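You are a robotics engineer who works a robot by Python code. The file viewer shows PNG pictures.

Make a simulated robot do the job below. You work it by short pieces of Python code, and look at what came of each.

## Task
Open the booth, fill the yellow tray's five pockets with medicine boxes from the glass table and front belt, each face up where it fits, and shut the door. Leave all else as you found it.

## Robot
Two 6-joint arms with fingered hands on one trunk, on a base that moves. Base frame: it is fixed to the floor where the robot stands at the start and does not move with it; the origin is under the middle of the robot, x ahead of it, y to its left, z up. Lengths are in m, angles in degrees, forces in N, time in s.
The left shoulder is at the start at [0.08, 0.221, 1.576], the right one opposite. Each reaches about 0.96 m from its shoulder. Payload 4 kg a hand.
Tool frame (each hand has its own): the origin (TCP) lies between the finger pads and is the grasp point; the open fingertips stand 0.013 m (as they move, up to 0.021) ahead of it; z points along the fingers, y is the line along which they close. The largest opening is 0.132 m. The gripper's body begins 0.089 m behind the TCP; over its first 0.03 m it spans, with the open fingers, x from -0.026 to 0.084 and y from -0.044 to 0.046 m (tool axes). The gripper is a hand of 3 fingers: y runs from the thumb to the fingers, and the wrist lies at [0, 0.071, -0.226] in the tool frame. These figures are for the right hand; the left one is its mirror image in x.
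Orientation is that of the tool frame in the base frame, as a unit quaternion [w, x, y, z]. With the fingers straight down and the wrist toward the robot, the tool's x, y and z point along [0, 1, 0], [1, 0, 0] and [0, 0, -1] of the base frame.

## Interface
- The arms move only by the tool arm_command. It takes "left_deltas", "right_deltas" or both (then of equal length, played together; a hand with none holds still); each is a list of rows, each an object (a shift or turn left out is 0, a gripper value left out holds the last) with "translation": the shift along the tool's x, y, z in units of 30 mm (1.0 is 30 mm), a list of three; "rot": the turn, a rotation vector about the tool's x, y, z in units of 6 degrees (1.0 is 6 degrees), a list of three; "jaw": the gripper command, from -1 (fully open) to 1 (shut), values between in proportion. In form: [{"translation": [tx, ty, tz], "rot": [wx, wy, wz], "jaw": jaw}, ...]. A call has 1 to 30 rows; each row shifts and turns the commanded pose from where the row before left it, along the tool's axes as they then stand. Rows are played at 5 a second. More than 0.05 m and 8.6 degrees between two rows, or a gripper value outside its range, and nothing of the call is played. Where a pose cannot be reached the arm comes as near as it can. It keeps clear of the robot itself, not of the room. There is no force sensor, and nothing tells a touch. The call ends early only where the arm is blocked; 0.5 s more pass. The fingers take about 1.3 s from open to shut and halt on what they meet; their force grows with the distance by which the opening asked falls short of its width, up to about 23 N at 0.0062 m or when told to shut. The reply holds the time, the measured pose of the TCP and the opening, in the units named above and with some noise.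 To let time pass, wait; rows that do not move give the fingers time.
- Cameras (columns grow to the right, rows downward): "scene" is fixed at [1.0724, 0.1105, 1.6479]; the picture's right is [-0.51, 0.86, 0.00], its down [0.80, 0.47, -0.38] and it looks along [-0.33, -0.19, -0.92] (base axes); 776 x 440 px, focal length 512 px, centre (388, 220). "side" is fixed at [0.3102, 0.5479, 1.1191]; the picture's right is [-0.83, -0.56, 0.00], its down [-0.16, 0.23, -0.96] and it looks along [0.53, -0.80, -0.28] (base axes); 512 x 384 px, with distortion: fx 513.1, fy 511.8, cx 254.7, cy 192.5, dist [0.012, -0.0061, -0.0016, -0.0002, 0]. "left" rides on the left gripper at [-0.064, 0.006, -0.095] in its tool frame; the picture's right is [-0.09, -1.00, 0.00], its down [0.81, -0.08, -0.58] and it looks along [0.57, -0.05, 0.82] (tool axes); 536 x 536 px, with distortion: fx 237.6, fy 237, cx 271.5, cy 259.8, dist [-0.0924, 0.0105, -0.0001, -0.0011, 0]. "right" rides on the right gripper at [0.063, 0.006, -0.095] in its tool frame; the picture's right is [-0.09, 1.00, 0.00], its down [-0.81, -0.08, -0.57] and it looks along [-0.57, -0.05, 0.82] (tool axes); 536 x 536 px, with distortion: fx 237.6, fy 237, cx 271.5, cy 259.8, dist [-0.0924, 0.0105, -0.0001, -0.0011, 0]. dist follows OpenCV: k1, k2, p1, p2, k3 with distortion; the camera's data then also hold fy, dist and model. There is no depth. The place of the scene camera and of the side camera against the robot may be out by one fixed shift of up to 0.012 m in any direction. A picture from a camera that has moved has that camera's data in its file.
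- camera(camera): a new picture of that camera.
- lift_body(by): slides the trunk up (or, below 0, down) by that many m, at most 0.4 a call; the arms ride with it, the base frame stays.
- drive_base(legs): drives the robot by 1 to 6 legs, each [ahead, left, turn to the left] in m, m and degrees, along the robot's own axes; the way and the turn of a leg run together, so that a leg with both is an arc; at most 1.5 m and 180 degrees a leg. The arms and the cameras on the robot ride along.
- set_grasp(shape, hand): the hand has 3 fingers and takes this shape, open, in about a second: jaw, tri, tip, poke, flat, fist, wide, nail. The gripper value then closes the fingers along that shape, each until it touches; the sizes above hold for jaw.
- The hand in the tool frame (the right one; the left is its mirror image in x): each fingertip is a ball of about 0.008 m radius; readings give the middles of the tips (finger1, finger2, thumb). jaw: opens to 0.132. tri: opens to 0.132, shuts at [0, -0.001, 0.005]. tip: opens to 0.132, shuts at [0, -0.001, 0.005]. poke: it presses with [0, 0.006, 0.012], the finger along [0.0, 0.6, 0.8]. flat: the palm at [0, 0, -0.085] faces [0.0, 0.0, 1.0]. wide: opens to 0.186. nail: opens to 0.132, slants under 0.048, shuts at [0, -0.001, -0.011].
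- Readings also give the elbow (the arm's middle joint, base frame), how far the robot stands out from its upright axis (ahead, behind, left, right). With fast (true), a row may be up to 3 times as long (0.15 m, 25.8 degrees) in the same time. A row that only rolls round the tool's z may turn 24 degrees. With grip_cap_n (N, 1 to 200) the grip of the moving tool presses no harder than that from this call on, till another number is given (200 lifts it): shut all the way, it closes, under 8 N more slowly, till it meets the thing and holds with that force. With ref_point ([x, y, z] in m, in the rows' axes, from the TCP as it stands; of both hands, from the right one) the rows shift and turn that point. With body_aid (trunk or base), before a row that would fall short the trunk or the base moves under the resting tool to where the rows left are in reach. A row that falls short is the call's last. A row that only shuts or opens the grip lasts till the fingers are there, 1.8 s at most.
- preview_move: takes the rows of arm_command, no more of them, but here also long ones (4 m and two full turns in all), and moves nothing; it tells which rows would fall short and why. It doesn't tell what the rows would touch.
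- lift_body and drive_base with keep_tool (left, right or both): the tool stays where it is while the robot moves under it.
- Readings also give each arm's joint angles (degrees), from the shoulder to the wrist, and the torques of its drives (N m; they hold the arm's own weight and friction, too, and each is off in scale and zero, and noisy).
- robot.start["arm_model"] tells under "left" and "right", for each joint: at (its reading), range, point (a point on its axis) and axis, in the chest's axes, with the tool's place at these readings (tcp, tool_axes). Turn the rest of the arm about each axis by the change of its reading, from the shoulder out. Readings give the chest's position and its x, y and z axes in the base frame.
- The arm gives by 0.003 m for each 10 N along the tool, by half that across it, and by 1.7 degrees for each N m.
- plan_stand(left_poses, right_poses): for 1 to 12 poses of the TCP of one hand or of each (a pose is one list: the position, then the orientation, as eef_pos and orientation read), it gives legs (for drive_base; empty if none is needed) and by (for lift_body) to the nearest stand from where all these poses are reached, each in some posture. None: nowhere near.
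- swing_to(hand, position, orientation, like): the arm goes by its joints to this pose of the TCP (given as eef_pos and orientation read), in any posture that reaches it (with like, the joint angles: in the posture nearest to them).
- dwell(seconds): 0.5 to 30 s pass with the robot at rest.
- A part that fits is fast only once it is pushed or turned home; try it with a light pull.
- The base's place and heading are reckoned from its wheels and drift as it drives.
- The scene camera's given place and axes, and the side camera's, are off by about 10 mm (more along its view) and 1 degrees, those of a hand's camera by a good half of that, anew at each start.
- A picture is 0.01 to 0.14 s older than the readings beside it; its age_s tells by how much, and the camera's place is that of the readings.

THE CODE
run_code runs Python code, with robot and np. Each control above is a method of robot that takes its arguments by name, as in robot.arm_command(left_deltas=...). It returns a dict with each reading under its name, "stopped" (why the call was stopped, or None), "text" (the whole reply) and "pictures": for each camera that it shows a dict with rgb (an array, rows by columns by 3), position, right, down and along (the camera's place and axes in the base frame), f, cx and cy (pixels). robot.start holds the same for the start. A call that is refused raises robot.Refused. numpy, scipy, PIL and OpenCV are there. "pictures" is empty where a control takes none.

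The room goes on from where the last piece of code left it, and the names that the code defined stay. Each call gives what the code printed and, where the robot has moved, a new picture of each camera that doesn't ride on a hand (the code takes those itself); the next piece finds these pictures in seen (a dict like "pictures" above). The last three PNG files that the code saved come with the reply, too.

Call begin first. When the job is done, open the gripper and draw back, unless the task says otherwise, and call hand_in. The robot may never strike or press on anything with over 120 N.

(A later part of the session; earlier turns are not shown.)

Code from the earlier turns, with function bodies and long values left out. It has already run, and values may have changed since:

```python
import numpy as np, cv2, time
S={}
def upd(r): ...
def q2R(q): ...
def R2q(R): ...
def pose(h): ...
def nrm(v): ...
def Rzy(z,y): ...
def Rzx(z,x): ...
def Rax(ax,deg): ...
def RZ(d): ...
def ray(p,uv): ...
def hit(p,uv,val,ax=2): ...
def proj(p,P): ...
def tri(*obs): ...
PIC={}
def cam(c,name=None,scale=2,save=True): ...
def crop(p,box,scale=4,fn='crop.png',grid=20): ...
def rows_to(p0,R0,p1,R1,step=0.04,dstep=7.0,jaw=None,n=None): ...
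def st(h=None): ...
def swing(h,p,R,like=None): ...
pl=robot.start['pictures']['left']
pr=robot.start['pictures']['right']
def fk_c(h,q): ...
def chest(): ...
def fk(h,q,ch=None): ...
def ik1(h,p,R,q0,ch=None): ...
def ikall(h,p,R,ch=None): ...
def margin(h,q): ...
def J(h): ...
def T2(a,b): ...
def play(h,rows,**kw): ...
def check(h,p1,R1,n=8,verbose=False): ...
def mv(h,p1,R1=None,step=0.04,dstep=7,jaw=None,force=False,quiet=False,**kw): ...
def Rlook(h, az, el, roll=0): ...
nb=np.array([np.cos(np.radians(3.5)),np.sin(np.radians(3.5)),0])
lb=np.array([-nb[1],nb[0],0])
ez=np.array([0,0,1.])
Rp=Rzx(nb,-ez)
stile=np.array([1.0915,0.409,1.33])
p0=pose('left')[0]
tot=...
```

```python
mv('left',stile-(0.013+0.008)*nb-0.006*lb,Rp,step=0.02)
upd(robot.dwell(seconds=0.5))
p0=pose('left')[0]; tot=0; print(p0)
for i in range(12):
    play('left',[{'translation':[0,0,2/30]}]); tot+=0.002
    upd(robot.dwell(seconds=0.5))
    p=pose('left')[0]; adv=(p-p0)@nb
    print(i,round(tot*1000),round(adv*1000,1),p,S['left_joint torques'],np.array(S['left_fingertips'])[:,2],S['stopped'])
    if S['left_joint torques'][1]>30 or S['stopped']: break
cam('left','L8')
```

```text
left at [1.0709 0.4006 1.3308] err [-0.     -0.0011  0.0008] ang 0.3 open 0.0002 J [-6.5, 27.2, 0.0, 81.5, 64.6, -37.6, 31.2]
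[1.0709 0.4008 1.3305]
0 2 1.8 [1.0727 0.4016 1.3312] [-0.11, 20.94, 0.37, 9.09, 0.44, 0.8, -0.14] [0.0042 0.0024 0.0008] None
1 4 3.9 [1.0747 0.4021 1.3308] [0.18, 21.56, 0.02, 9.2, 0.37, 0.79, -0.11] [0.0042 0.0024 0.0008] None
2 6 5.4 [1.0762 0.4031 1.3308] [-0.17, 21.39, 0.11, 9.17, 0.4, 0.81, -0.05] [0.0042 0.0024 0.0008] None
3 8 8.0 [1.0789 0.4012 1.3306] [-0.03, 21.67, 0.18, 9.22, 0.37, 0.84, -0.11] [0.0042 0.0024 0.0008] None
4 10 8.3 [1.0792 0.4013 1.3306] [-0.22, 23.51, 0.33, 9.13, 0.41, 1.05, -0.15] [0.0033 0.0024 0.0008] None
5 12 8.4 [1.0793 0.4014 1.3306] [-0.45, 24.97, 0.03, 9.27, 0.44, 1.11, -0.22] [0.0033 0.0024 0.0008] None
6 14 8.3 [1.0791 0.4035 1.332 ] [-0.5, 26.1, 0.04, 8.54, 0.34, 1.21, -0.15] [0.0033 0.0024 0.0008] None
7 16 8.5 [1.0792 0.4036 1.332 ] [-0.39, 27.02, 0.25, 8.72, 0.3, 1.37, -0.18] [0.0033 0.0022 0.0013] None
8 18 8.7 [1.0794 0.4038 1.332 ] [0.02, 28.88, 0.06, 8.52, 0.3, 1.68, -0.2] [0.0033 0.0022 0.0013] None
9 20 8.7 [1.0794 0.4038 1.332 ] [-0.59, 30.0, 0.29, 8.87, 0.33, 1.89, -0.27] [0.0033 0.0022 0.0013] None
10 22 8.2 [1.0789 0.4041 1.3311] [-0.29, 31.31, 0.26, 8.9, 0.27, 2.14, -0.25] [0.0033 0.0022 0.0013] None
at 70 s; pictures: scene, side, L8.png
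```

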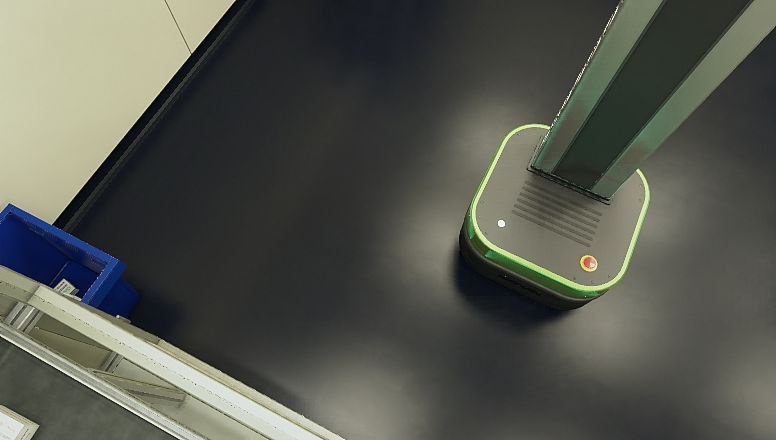

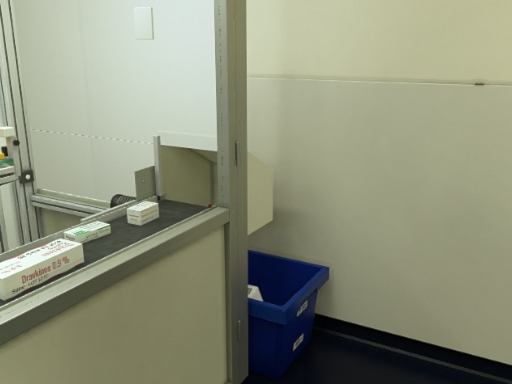

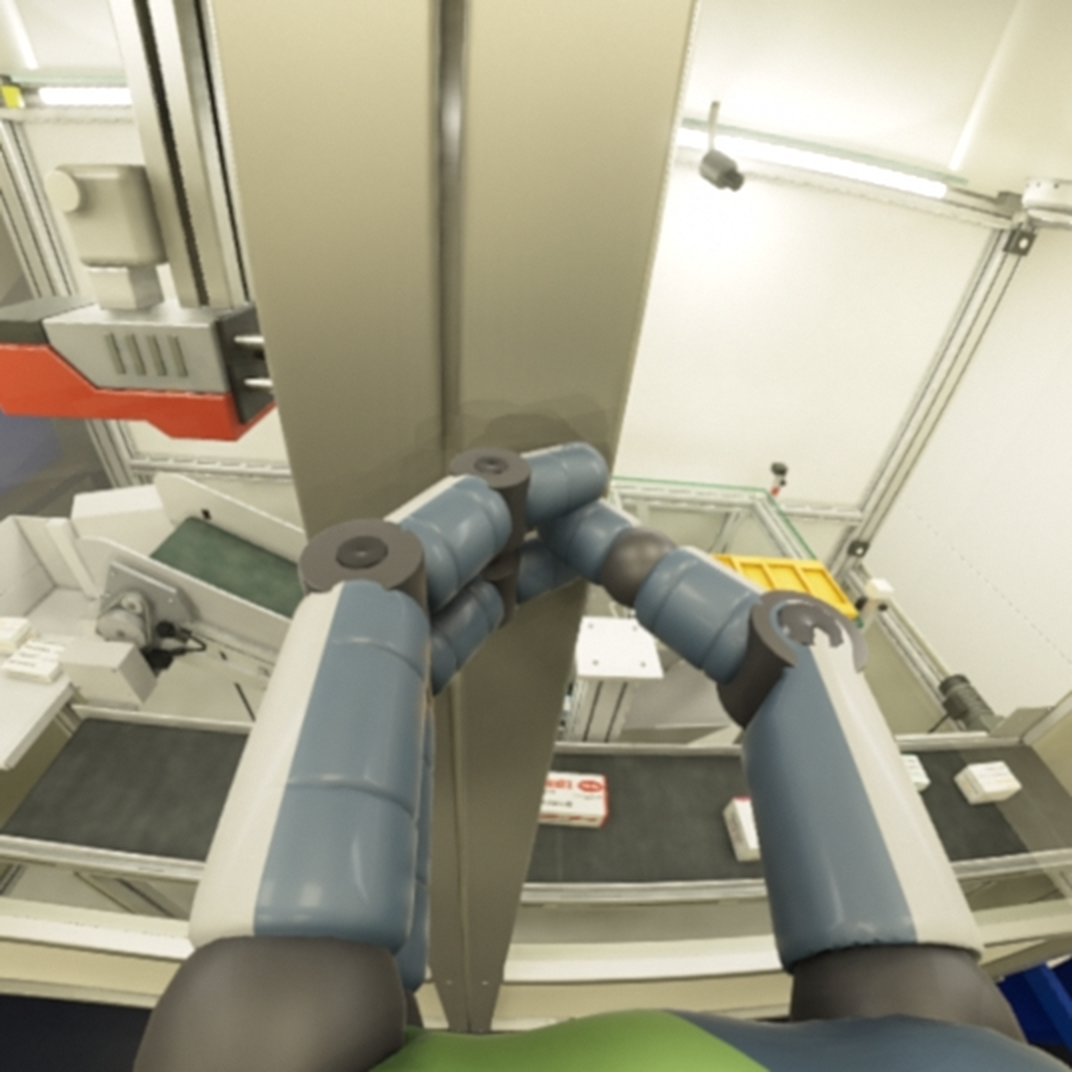

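```python
play('left',[{'translation':[0,0,-10/30]}]*2+[{'translation':[0,0,-30/30]}]*4)
upd(robot.dwell(seconds=1)); 
play('left',[{'jaw':-1}])
st('left')
cam('left','L9',save=False)
upd(robot.lift_body(by=-0.4)); st()
cam('left','L10'); cam('right','R10')
```

```text
left [0.9538, 0.3946, 1.3311] [0.706, -0.021, 0.707, 0.02] open 0.1321 J [-8.3, 10.2, 0.0, 106.5, 54.2, -40.3, 43.6] elb [0.4008, 0.4799, 1.2126]
t 73.4 base [0.2287, 0.266, 3.2] chest [0.2331, 0.2637, 1.5762] out [0.746, 0.29, 0.301, 0.551] stopped None
left [0.9531, 0.3952, 0.9327] [0.706, -0.021, 0.707, 0.02] open 0.1321 J [-8.3, 10.3, 0.0, 106.4, 54.3, -40.3, 43.5] elb [0.403, 0.4835, 0.8148]
right [0.8629, -0.1139, 1.0205] [-0.04, 0.535, 0.025, 0.843] open 0.1847 J [39.9, 9.6, 0.0, 106.0, 105.4, -77.3, 6.2] elb [0.4, -0.0086, 0.8126]
t 79.0 base [0.2287, 0.266, 3.2] chest [0.2329, 0.2642, 1.1753] out [0.746, 0.29, 0.301, 0.551] stopped None
at 79 s; pictures: scene, side, L10.png, R10.png
```

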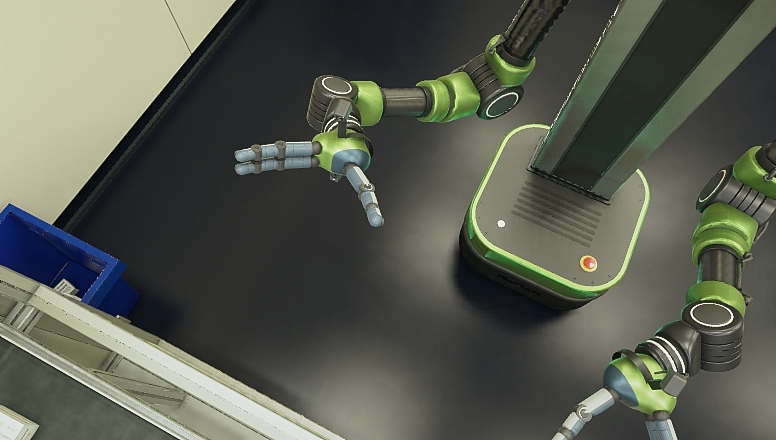

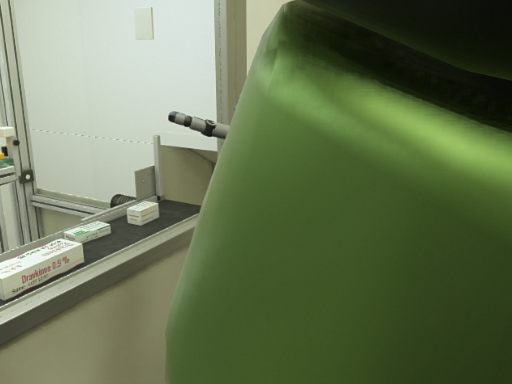

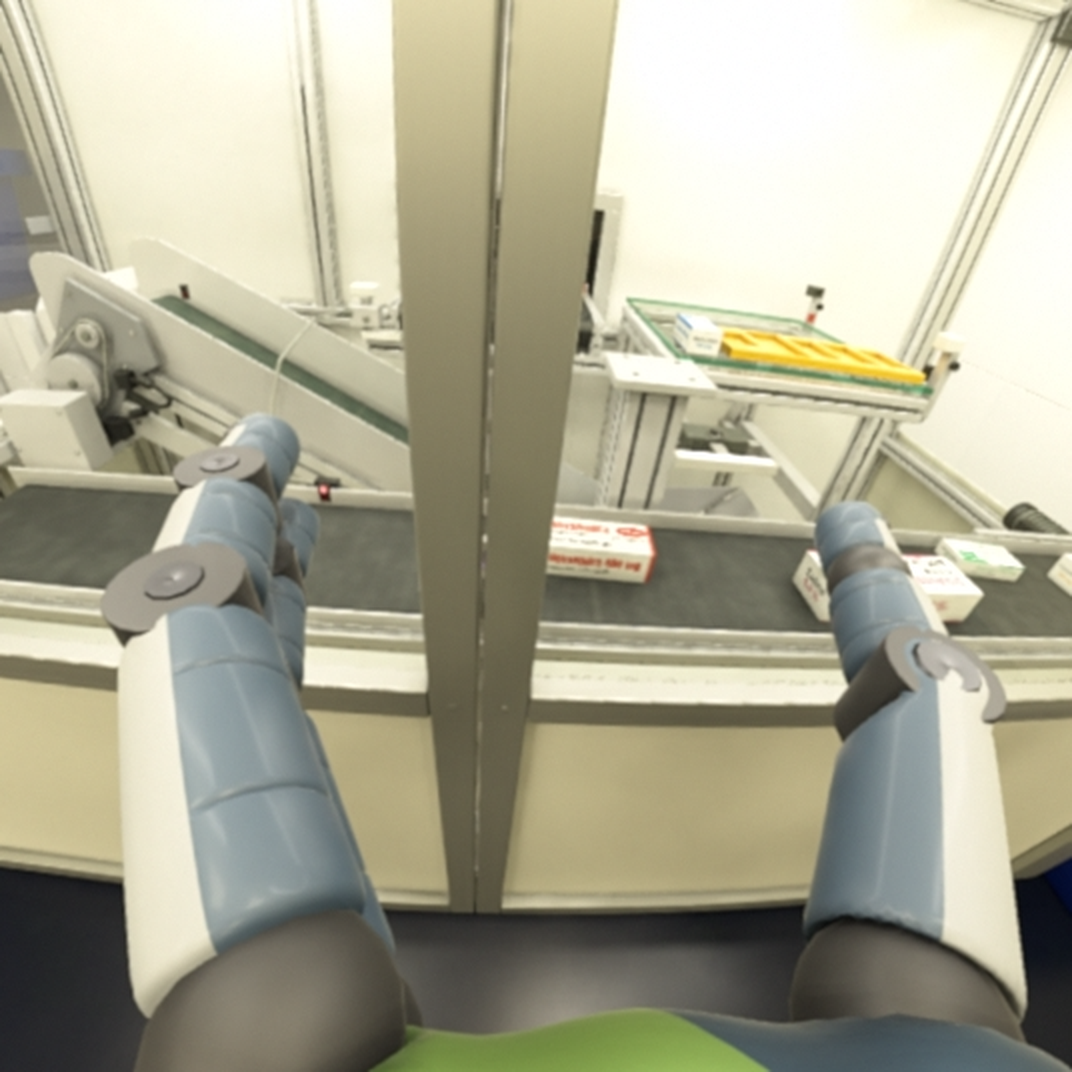

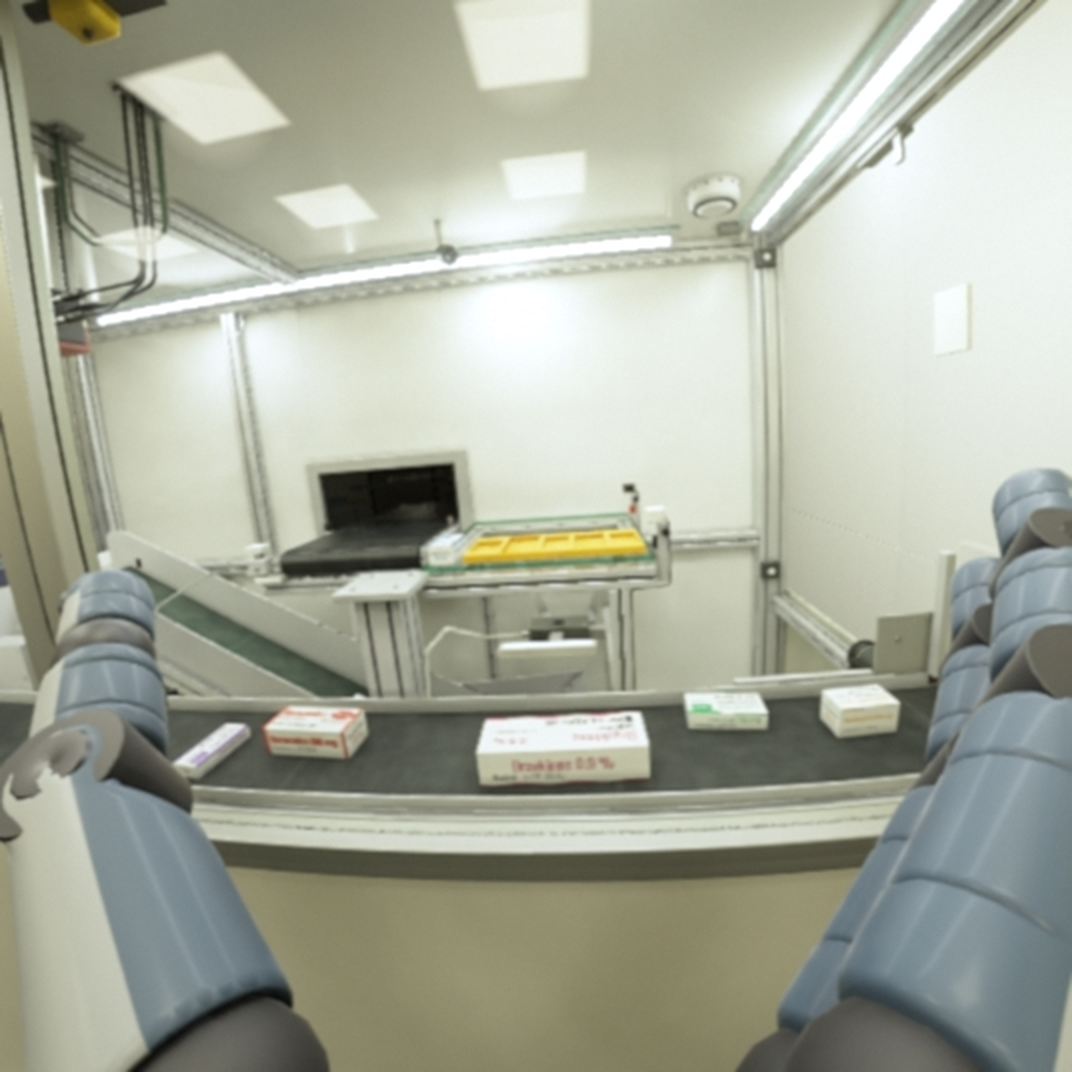

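```python
def hitpl(p,uv,P0,n):
    o,d=ray(p,uv); return o+d*((np.array(P0)-o)@n)/(d@n)
D0=np.array([1.0915,0.409,0])
L10=PIC['L10']
crop(L10,(220,310,360,380),7,'a.png')
for uv in [(300,351),(300,361.5),(265,350.5),(263,361)]: print(hitpl(L10,uv,D0,nb))
for uv in [(270,427),(270,440)]: print(hitpl(PIC['R10'],uv,D0,nb))
for yv,nm in [(ez,'fingers up'),(-ez,'fingers down')]:
    print(nm)
    for q in ikall('left',[1.0,0.33,0.68],Rzy(nb,yv)): print(q,margin('left',q))
```

```text
[1.0965 0.3278 0.6482]
[1.0968 0.3223 0.6162]
[1.0929 0.3866 0.6446]
[1.0928 0.3876 0.6123]
[ 1.1193 -0.0453  0.6458]
[ 1.1191 -0.0424  0.6123]
fingers up
[-23.2034  22.3698   0.      58.3325 -30.2667 -37.1142  40.5417] 56.33246192339886
[ -23.2014   22.3686    0.       58.3561  149.7598   37.1333 -139.4858] 14.24024859454039
fingers down
at 79 s; pictures: a.png
```

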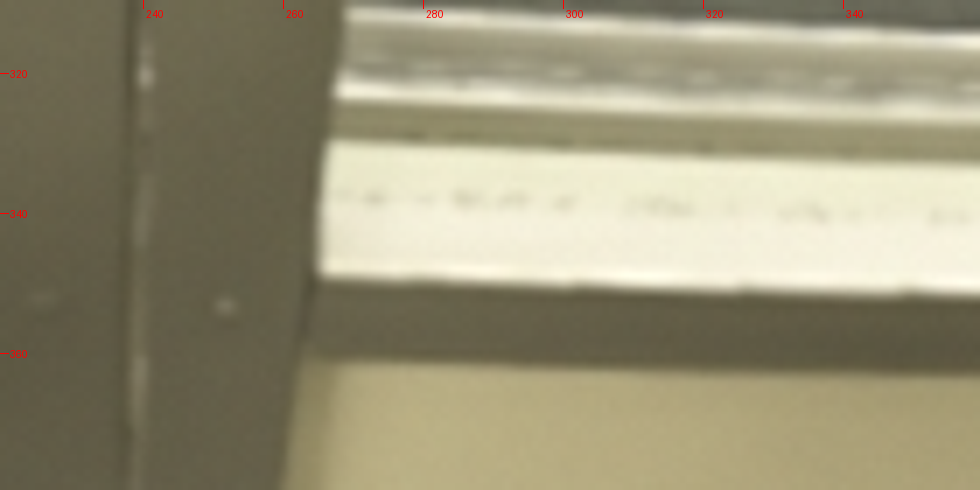

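```python
def jaw_for(w): return float(np.clip(1-2*w/0.132,-1,1))
Rg=Rzy(nb,ez)
rail=D0-0.085*lb+0.629*ez
print(rail)
print(check('left',rail-0.10*nb,Rg,verbose=True))
```

```text
[1.0967 0.3242 0.629 ]
0.12 [-10.  10.   0. 102.  48. -42.  38.] 0.0
0.25 [-11.  11.   0.  97.  41. -42.  33.] 0.0
0.38 [-13.  11.   0.  92.  32. -40.  30.] 0.0
0.5 [-15.  12.   0.  86.  22. -39.  28.] 0.0
0.62 [-18.  14.   0.  79.  10. -36.  29.] 0.0
0.75 [-20.  17.   0.  70.  -3. -33.  33.] 0.0
0.88 [-22.  21.   0.  58. -20. -31.  41.] 0.0
1.0 [-25.  27.   0.  41. -43. -28.  56.] 0.0
(8.955957853449542e-09, 39.19940352172148, np.float64(22.618215553429216), array([-24.5852,  27.3513,   0.    ,  41.1994, -42.9878, -28.0842,  56.0038]))
at 79 s; pictures: none, as the robot has not moved
```

```python
upd(robot.lift_body(by=-0.1))
mv('left',rail-0.10*nb,Rg,jaw=jaw_for(0.06))
mv('left',rail-0.05*nb,Rg,step=0.02)
upd(robot.dwell(seconds=0.5)); print(S['left_fingertips'],S['left_opening'])
cam('left','L11')
```

```text
left at [0.9982 0.3171 0.6276] err [ 0.0013 -0.001  -0.0014] ang 0.2 open 0.0597 J [-24.7, 20.6, 0.0, 69.1, -27.0, -45.4, 36.3]
left at [1.0474 0.3224 0.6286] err [ 0.0006  0.0013 -0.0004] ang 0.4 open 0.0597 J [-22.5, 29.2, 0.0, 56.0, -27.6, -40.5, 36.9]
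[[-0.0117, 0.0382, 0.0046], [0.0125, 0.0375, 0.0047], [-0.0003, -0.0396, 0.0034]] 0.0597
at 86 s; pictures: scene, side, L11.png
```

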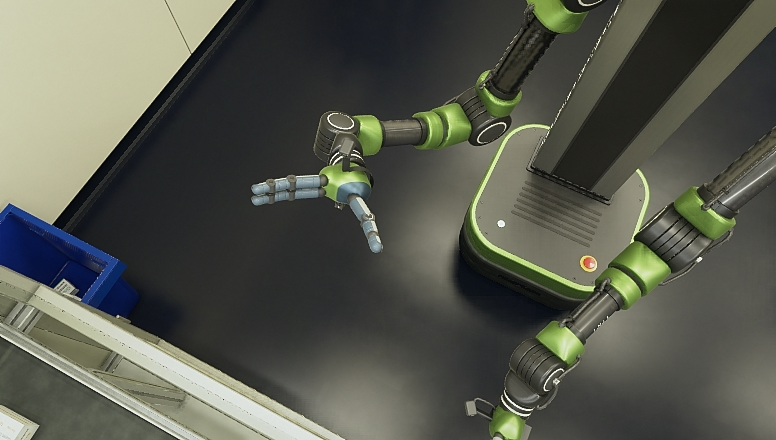

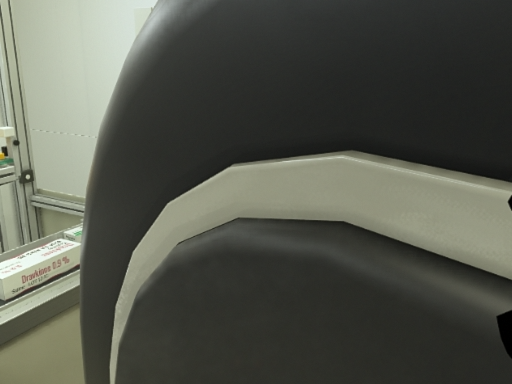

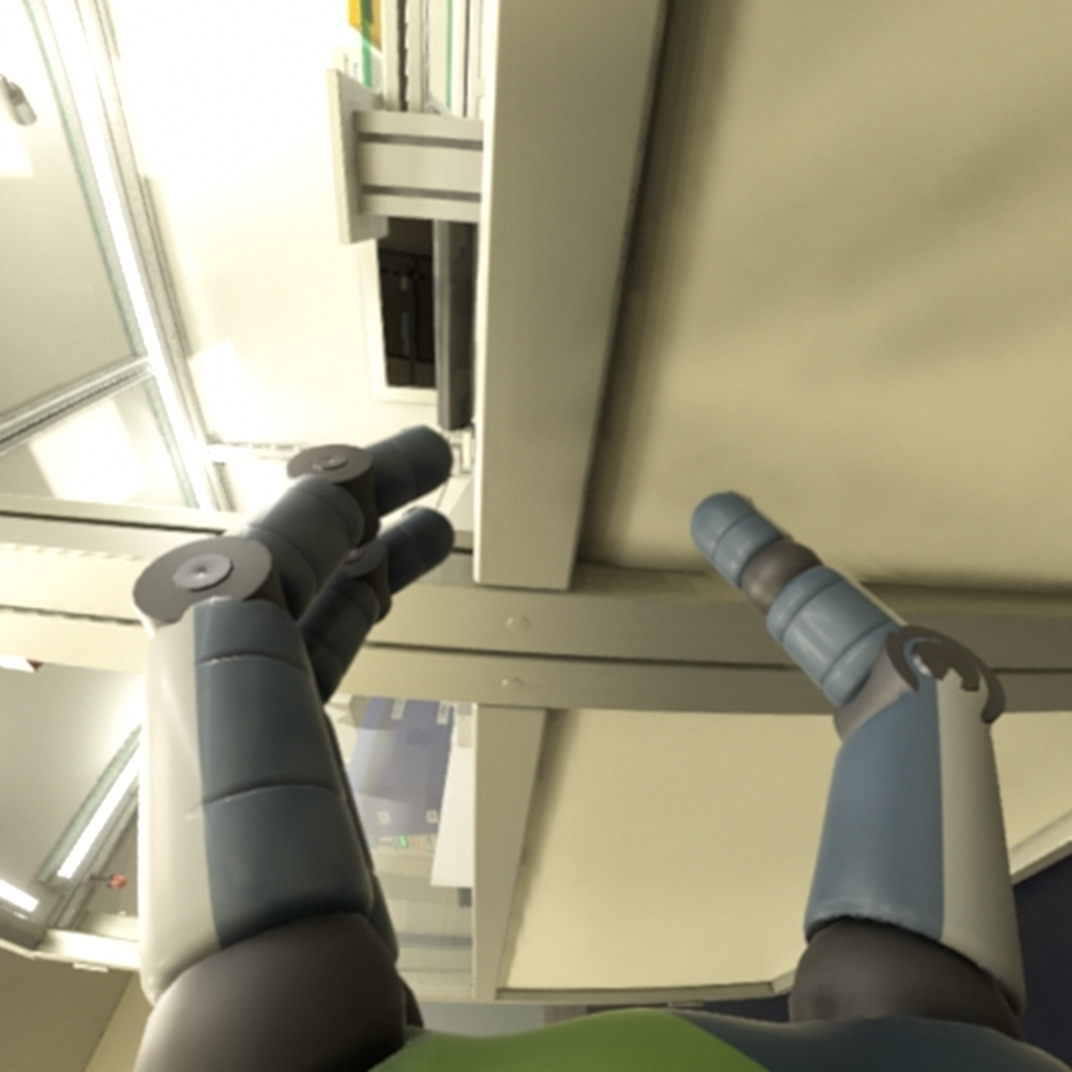

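```python
L11=PIC['L11']
for uv in [(476/2,582/2),(570/2,589/2),(485/2,300/2),(613/2,300/2),(498/2,20/2),(657/2,20/2)]: print(hitpl(L11,uv,D0,nb))
print(tri((L11,(476/2,582/2)),(L10,(265.2,349))))
print(tri((L11,(570/2,589/2)),(L10,(263,361))))
```

```text
[1.0923 0.3962 0.6512]
[1.0923 0.3963 0.6123]
[1.0989 0.2876 0.6504]
[1.0991 0.2841 0.6143]
[1.1027 0.2251 0.6499]
[1.103  0.2213 0.6142]
(array([1.0884, 0.3885, 0.6518]), [0.0027, 0.0027])
(array([1.089 , 0.3892, 0.6144]), [0.0027, 0.0027])
at 86 s; pictures: none, as the robot has not moved
```

```python
def creep(h,d,maxd,step=0.002,lag=0.002,verbose=True):
    upd(robot.dwell(seconds=0.5))
    d=nrm(d); p0,R=pose(h); tot=0
    while tot<maxd-1e-6:
        play(h,[{'translation':[float(x) for x in R.T@d*step/0.03]}]); tot+=step
        adv=(pose(h)[0]-p0)@d
        if tot-adv>lag:
            upd(robot.dwell(seconds=0.5)); adv=(pose(h)[0]-p0)@d
        if verbose: print(round(tot*1000,1),round(adv*1000,1),pose(h)[0],S[h+'_joint torques'])
        if tot-adv>lag or S['stopped']: return True,tot-adv
    return False,tot-adv
rail=D0-0.075*lb+0.632*ez
mv('left',rail-0.004*nb,Rg,step=0.012)
print(creep('left',nb,0.014))
print(S['left_fingertips'],(pose('left')[0]-rail)@nb)
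cam('left','L12')
```

```text
left at [1.0911 0.3335 0.6332] err [-0.001  -0.0004  0.0012] ang 0.5 open 0.0597 J [-20.0, 38.8, 0.0, 40.6, -27.6, -34.6, 36.6]
2.0 2.5 [1.0936 0.3331 0.6324] [-0.04, 24.53, 0.23, 8.57, -0.21, 1.16, 0.06]
4.0 4.9 [1.0961 0.3325 0.6325] [-0.27, 24.82, 0.15, 8.37, -0.24, 1.15, 0.08]
6.0 6.9 [1.098  0.3332 0.6325] [0.09, 24.87, 0.06, 8.85, -0.12, 0.91, -0.02]
8.0 8.2 [1.0993 0.3338 0.6324] [-0.09, 25.0, 0.14, 8.4, -0.19, 1.15, 0.1]
10.0 9.8 [1.1009 0.3344 0.6327] [1.11, 25.87, -0.08, 8.75, -0.25, 1.04, 0.07]
12.0 10.8 [1.1019 0.334  0.6322] [1.18, 27.42, 0.05, 9.47, -0.23, 1.29, 0.02]
14.0 10.6 [1.1017 0.334  0.6317] [2.41, 28.28, 0.1, 10.49, -0.29, 1.2, 0.12]
(True, np.float64(0.003377037159053865))
[[-0.0117, 0.0382, 0.0046], [0.0127, 0.0391, 0.0049], [-0.0003, -0.0396, 0.0034]] 0.005602334478788783
at 94 s; pictures: scene, side, L12.png
```

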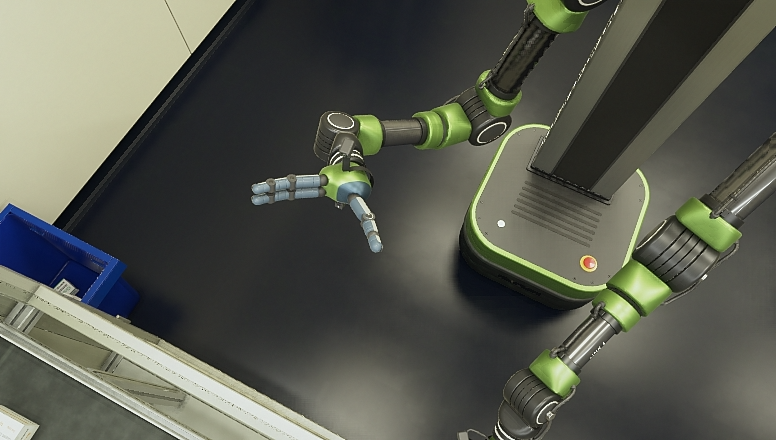

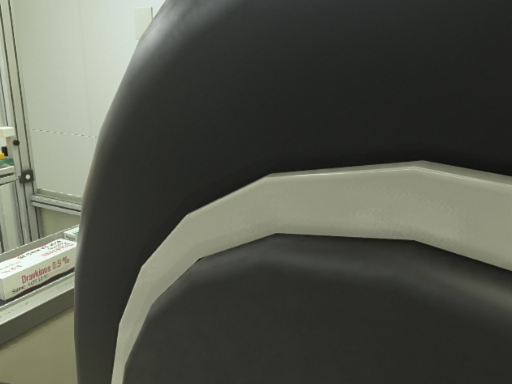

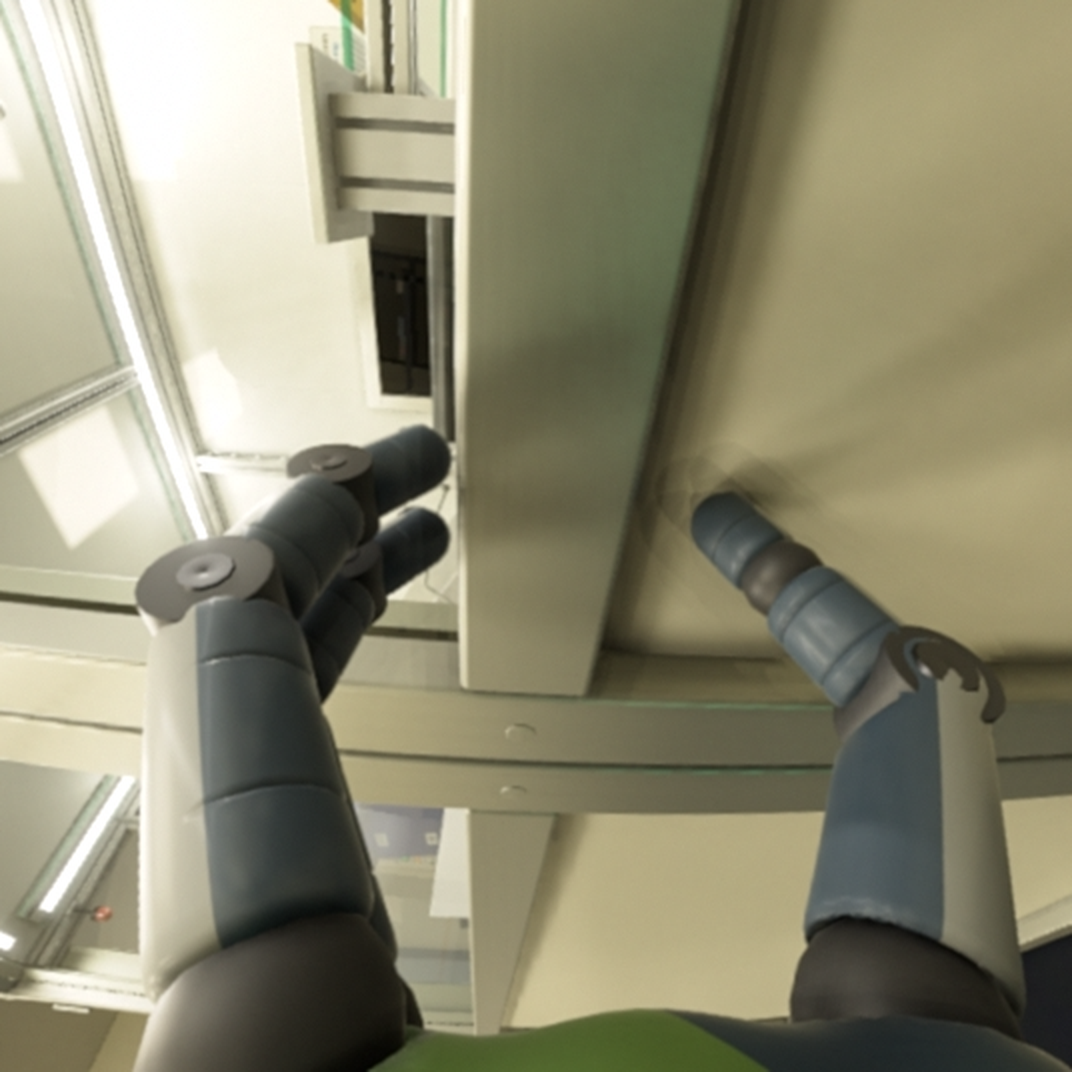

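```python
play('left',[{'translation':[0,0,-4.5/30]}])
play('left',[{'jaw':1}])
upd(robot.dwell(seconds=0.5)); print(S['left_fingertips'],S['left_opening'],pose('left')[0])
print(creep('left',-nb,0.024,step=0.003,lag=0.010))
print(S['left_fingertips'],S['left_opening'])
cam('left','L13')
```

```text
[[-0.0122, 0.0307, 0.0061], [0.0119, 0.0316, 0.0053], [-0.0005, -0.0201, 0.0037]] 0.0371 [1.0993 0.3327 0.6325]
3.0 -0.8 [1.1001 0.3327 0.6334] [-0.46, 22.06, 0.27, 8.35, -0.07, 0.52, 0.04]
6.0 0.8 [1.0984 0.3349 0.6318] [-1.43, 20.91, 0.32, 8.42, -0.02, 0.5, 0.06]
9.0 2.2 [1.097  0.3341 0.6334] [-1.09, 20.78, 0.55, 8.32, -0.17, 0.34, 0.18]
12.0 6.5 [1.0928 0.332  0.6335] [-1.9, 20.45, 0.08, 8.45, -0.19, 0.59, 0.12]
15.0 8.7 [1.0906 0.3327 0.6334] [-1.58, 21.02, 0.13, 9.3, -0.3, 0.71, 0.12]
18.0 13.4 [1.0859 0.3323 0.6324] [-0.91, 20.66, -0.19, 8.81, -0.25, 0.7, 0.13]
21.0 16.8 [1.0825 0.332  0.6337] [-1.1, 21.71, 0.35, 8.89, -0.24, 1.01, 0.11]
24.0 21.1 [1.0782 0.332  0.6328] [-0.15, 20.77, 0.1, 9.02, -0.16, 0.59, 0.02]
(False, np.float64(0.0028966217756243064))
[[-0.0122, 0.0307, 0.0061], [0.0119, 0.0316, 0.0053], [-0.0005, -0.0201, 0.0037]] 0.037
at 103 s; pictures: scene, side, L13.png
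```

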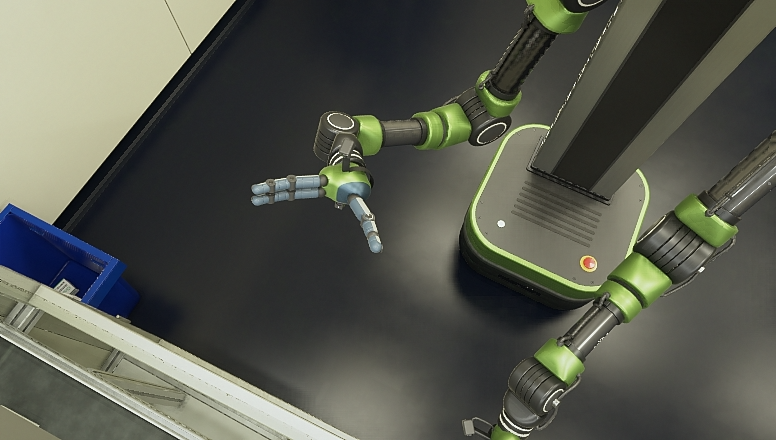

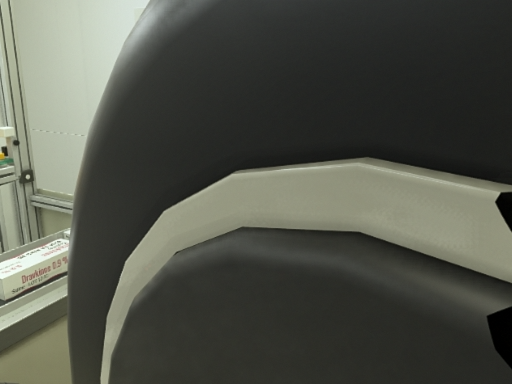

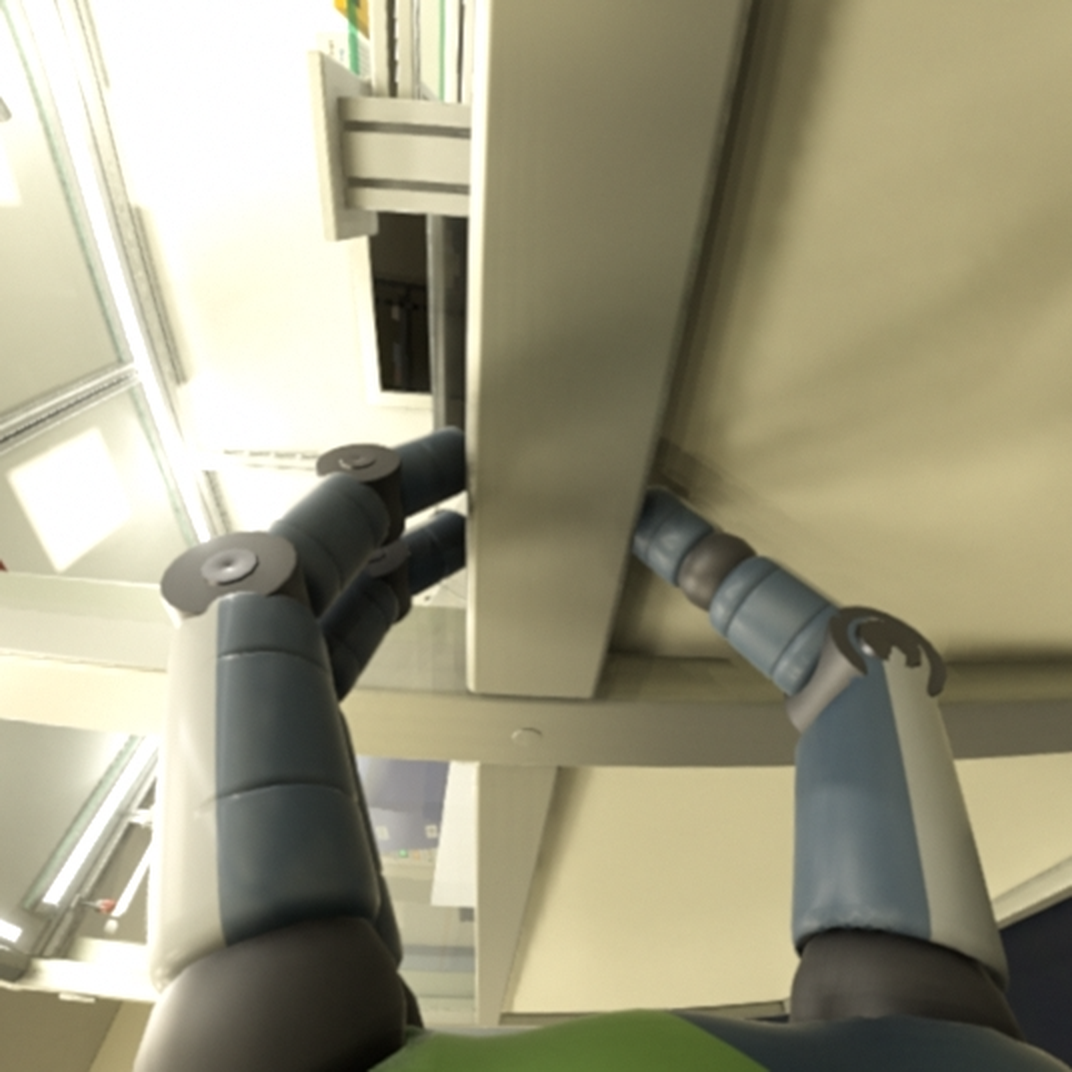

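```python
for uv in [(365,362),(341,408),(500,380),(266,460),(245,465),(405,450)]: print('L',uv,hit(pl,uv,0))
for uv in [(62,254),(10,472)]: print('R',uv,hit(pr,uv,0))
crop(pl,(150,330,536,536),3,'a.png'); crop(pr,(0,200,200,536),3,'b.png')
st()
```

```text
L (365, 362) [-0.3768  1.6247  0.    ]
L (341, 408) [-0.4284  2.4518  0.    ]
L (500, 380) [-1.8959  1.947  -0.    ]
L (266, 460) [0.1474 4.4122 0.    ]
L (245, 465) [0.4531 4.7669 0.    ]
L (405, 450) [-1.8819  4.0017  0.    ]
R (62, 254) [-0.663  -0.7436  0.    ]
R (10, 472) [-7.0901 -7.1308  0.    ]
left [1.0782, 0.332, 0.6328] [0.482, 0.487, 0.516, 0.514] open 0.037 J [-20.4, 35.3, 0.0, 47.0, -26.5, -37.3, 35.2] elb [0.5323, 0.4161, 0.7935]
right [0.8628, -0.1145, 0.92] [-0.04, 0.536, 0.024, 0.843] open 0.1847 J [39.9, 9.5, 0.0, 106.0, 105.5, -77.4, 6.0] elb [0.4021, -0.0073, 0.7126]
t 102.8 base [0.2287, 0.266, 3.2] chest [0.232, 0.2641, 1.076] out [0.869, 0.29, 0.312, 0.551] stopped None
at 103 s; pictures: a.png, b.png
```

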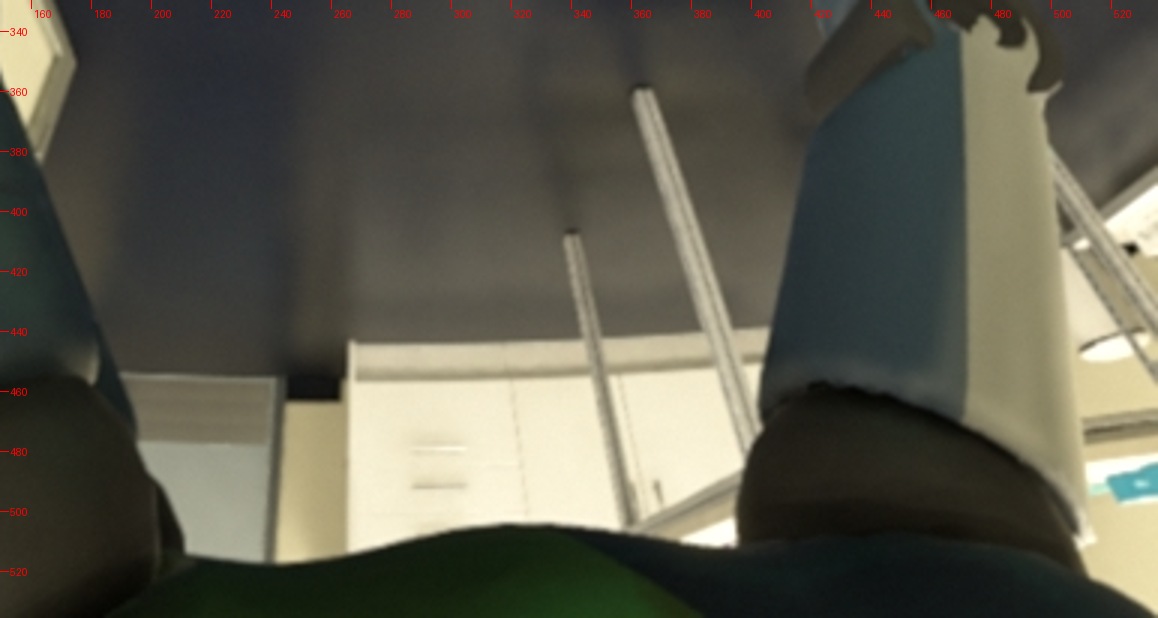

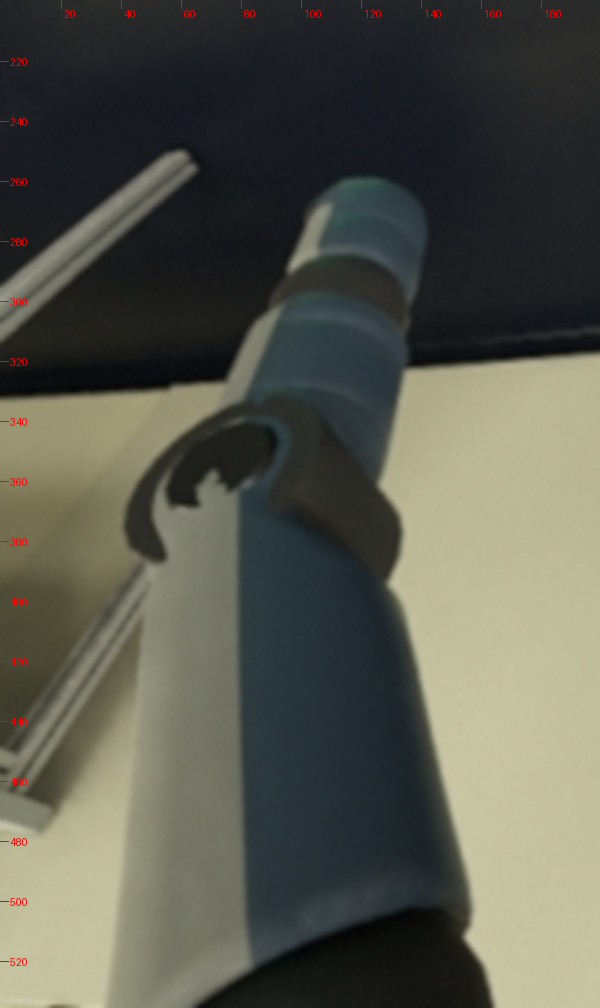

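```python
for P,R in [([0.15,-0.5,1.0],Rlook('right',-125,-25)),([0.1,-0.55,1.05],Rlook('right',-135,-25))]:
    for q in ikall('right',P,R): print(q,margin('right',q))
    print(check('right',P,R,n=12))
```

```text
(0.016035243677824544, 1.4210854715202004e-14, np.float64(15.247968657174237), array([107.    ,   9.9987,   0.    , 132.4152,  23.7676, -46.7956,  69.4998]))
(0.013476925883321944, 1.4210854715202004e-14, np.float64(15.349276290156986), array([107.    ,  23.893 ,   0.    , 122.2532,  10.0063, -48.7875,  78.233 ]))
at 103 s; pictures: none, as the robot has not moved
```

```python
mv('right',[0.65,-0.3,0.98],Rlook('right',-40,-25))
mv('right',[0.25,-0.55,1.02],Rlook('right',-125,-25))
cam('right','R11'); st()
```

```text
right at [ 0.6507 -0.3011  0.9791] err [ 0.0007 -0.0011 -0.0009] ang 0.1 open 0.1847 J [70.4, -0.2, 0.0, 140.8, 77.5, -70.0, 44.5]
right at [ 0.2495 -0.5471  1.0203] err [-0.0005  0.0029  0.0003] ang 0.3 open 0.1847 J [94.3, 16.3, 0.0, 127.7, 9.0, -46.3, 78.2]
left [1.078, 0.332, 0.6328] [0.482, 0.486, 0.516, 0.514] open 0.0366 J [-20.4, 35.3, 0.0, 46.8, -26.4, -37.2, 35.1] elb [0.5334, 0.4168, 0.7877]
right [0.2495, -0.5471, 1.0203] [0.68, 0.297, -0.568, 0.355] open 0.1847 J [94.3, 16.3, 0.0, 127.7, 9.0, -46.3, 78.2] elb [0.3223, -0.094, 0.7264]
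t 108.7 base [0.2287, 0.266, 3.2] chest [0.2321, 0.2625, 1.0765] out [0.868, 0.29, 0.311, 0.876] stopped None
at 109 s; pictures: scene, side, R11.png
```

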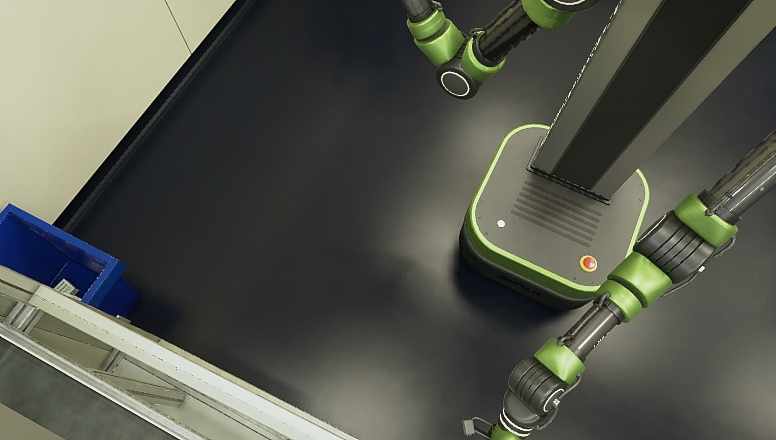

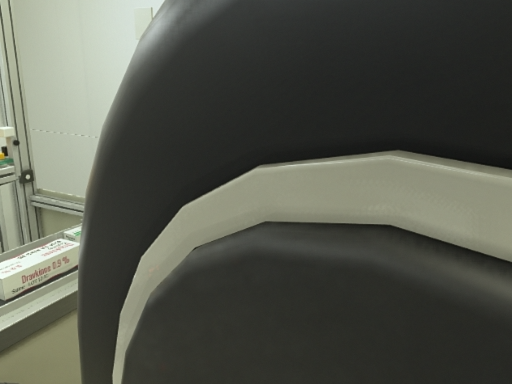

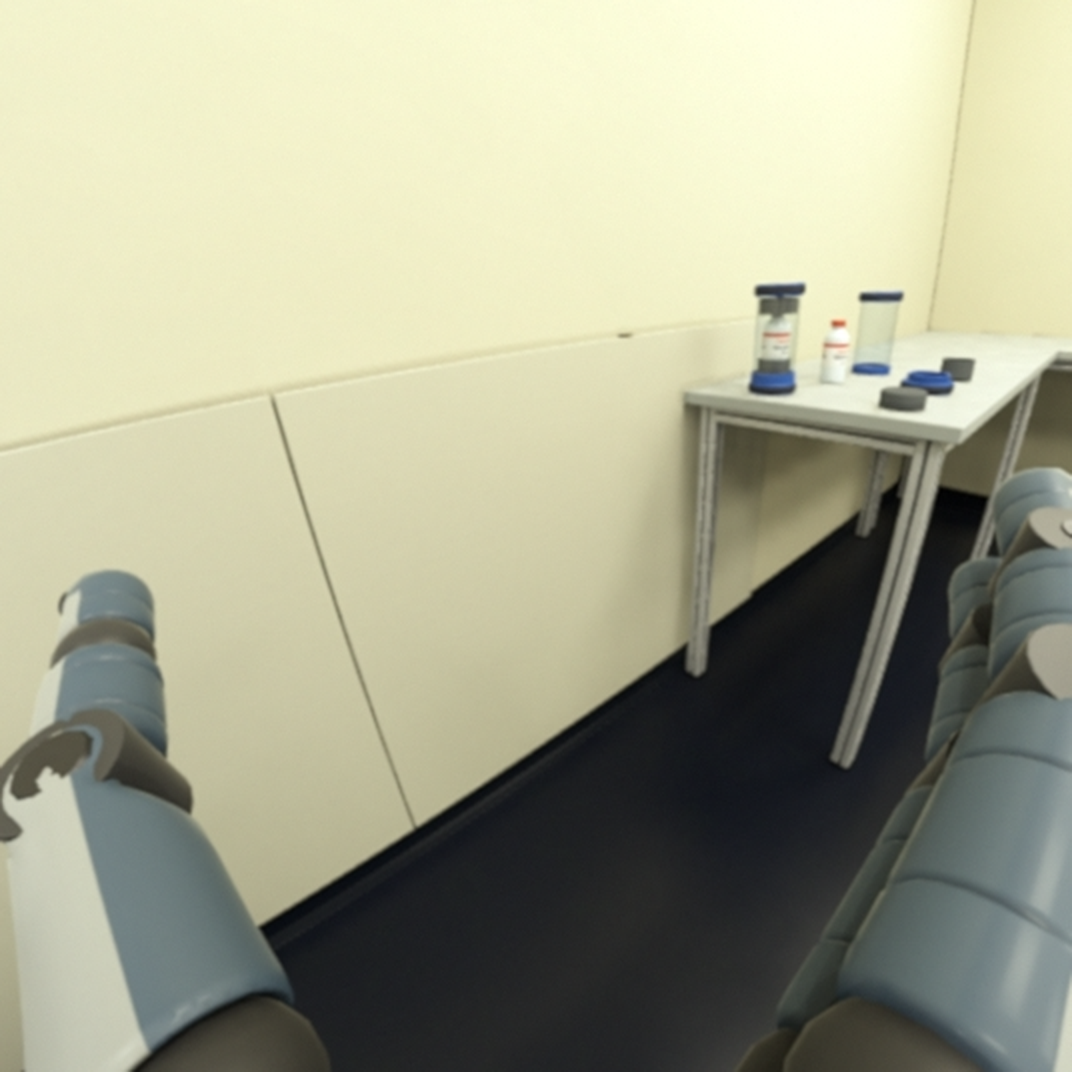

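```python
H=np.array([1.155,-0.635,0])
def arc_poses(h,deg,n,Hc=None):
    Hc=H if Hc is None else Hc
    p,R=pose(h); return [(Hc+RZ(deg*i/n)@(p-Hc),RZ(deg*i/n)@R) for i in range(n+1)]
def arc_check(h,deg,n=8):
    q=J(h)
    for P,R in arc_poses(h,deg,n)[1:]:
        q,e=ik1(h,P,R,q); print(P,q.round(0),round(e,4))
def arc(h,deg,dmax=1.0):
    # smooth start and stop
    n=int(np.ceil(abs(deg)/dmax*1.5)); s=np.linspace(0,1,n+1); s=3*s**2-2*s**3
    p,R=pose(h); P=[(H+RZ(deg*a)@(p-H),RZ(deg*a)@R) for a in s]; rows=[]
    for a,b in zip(P[:-1],P[1:]): rows+=rows_to(a[0],a[1],b[0],b[1],n=1)
    play(h,rows); print(h,pose(h)[0],'err',pose(h)[0]-P[-1][0],S[h+'_opening'],S[h+'_joint angles'])
arc_check('left',16,4)
arc('left',16)
cam('left','L14')
```

```text
[1.0107 0.3243 0.6328] [-25.  24.   0.  65. -30. -47.  41.] 0.0
[0.9442 0.3119 0.6328] [-31.  16.   0.  77. -35. -56.  49.] 0.0
[0.8786 0.2949 0.6328] [-38.  10.   0.  85. -41. -65.  58.] 0.0
[0.8144 0.2733 0.6328] [-47.   6.   0.  90. -45. -74.  67.] 0.0
left [0.8141 0.2727 0.634 ] err [-0.0003 -0.0006  0.0012] 0.0361 [-47.0, 5.8, 0.0, 90.4, -45.0, -74.1, 66.8]
at 114 s; pictures: scene, side, L14.png
```

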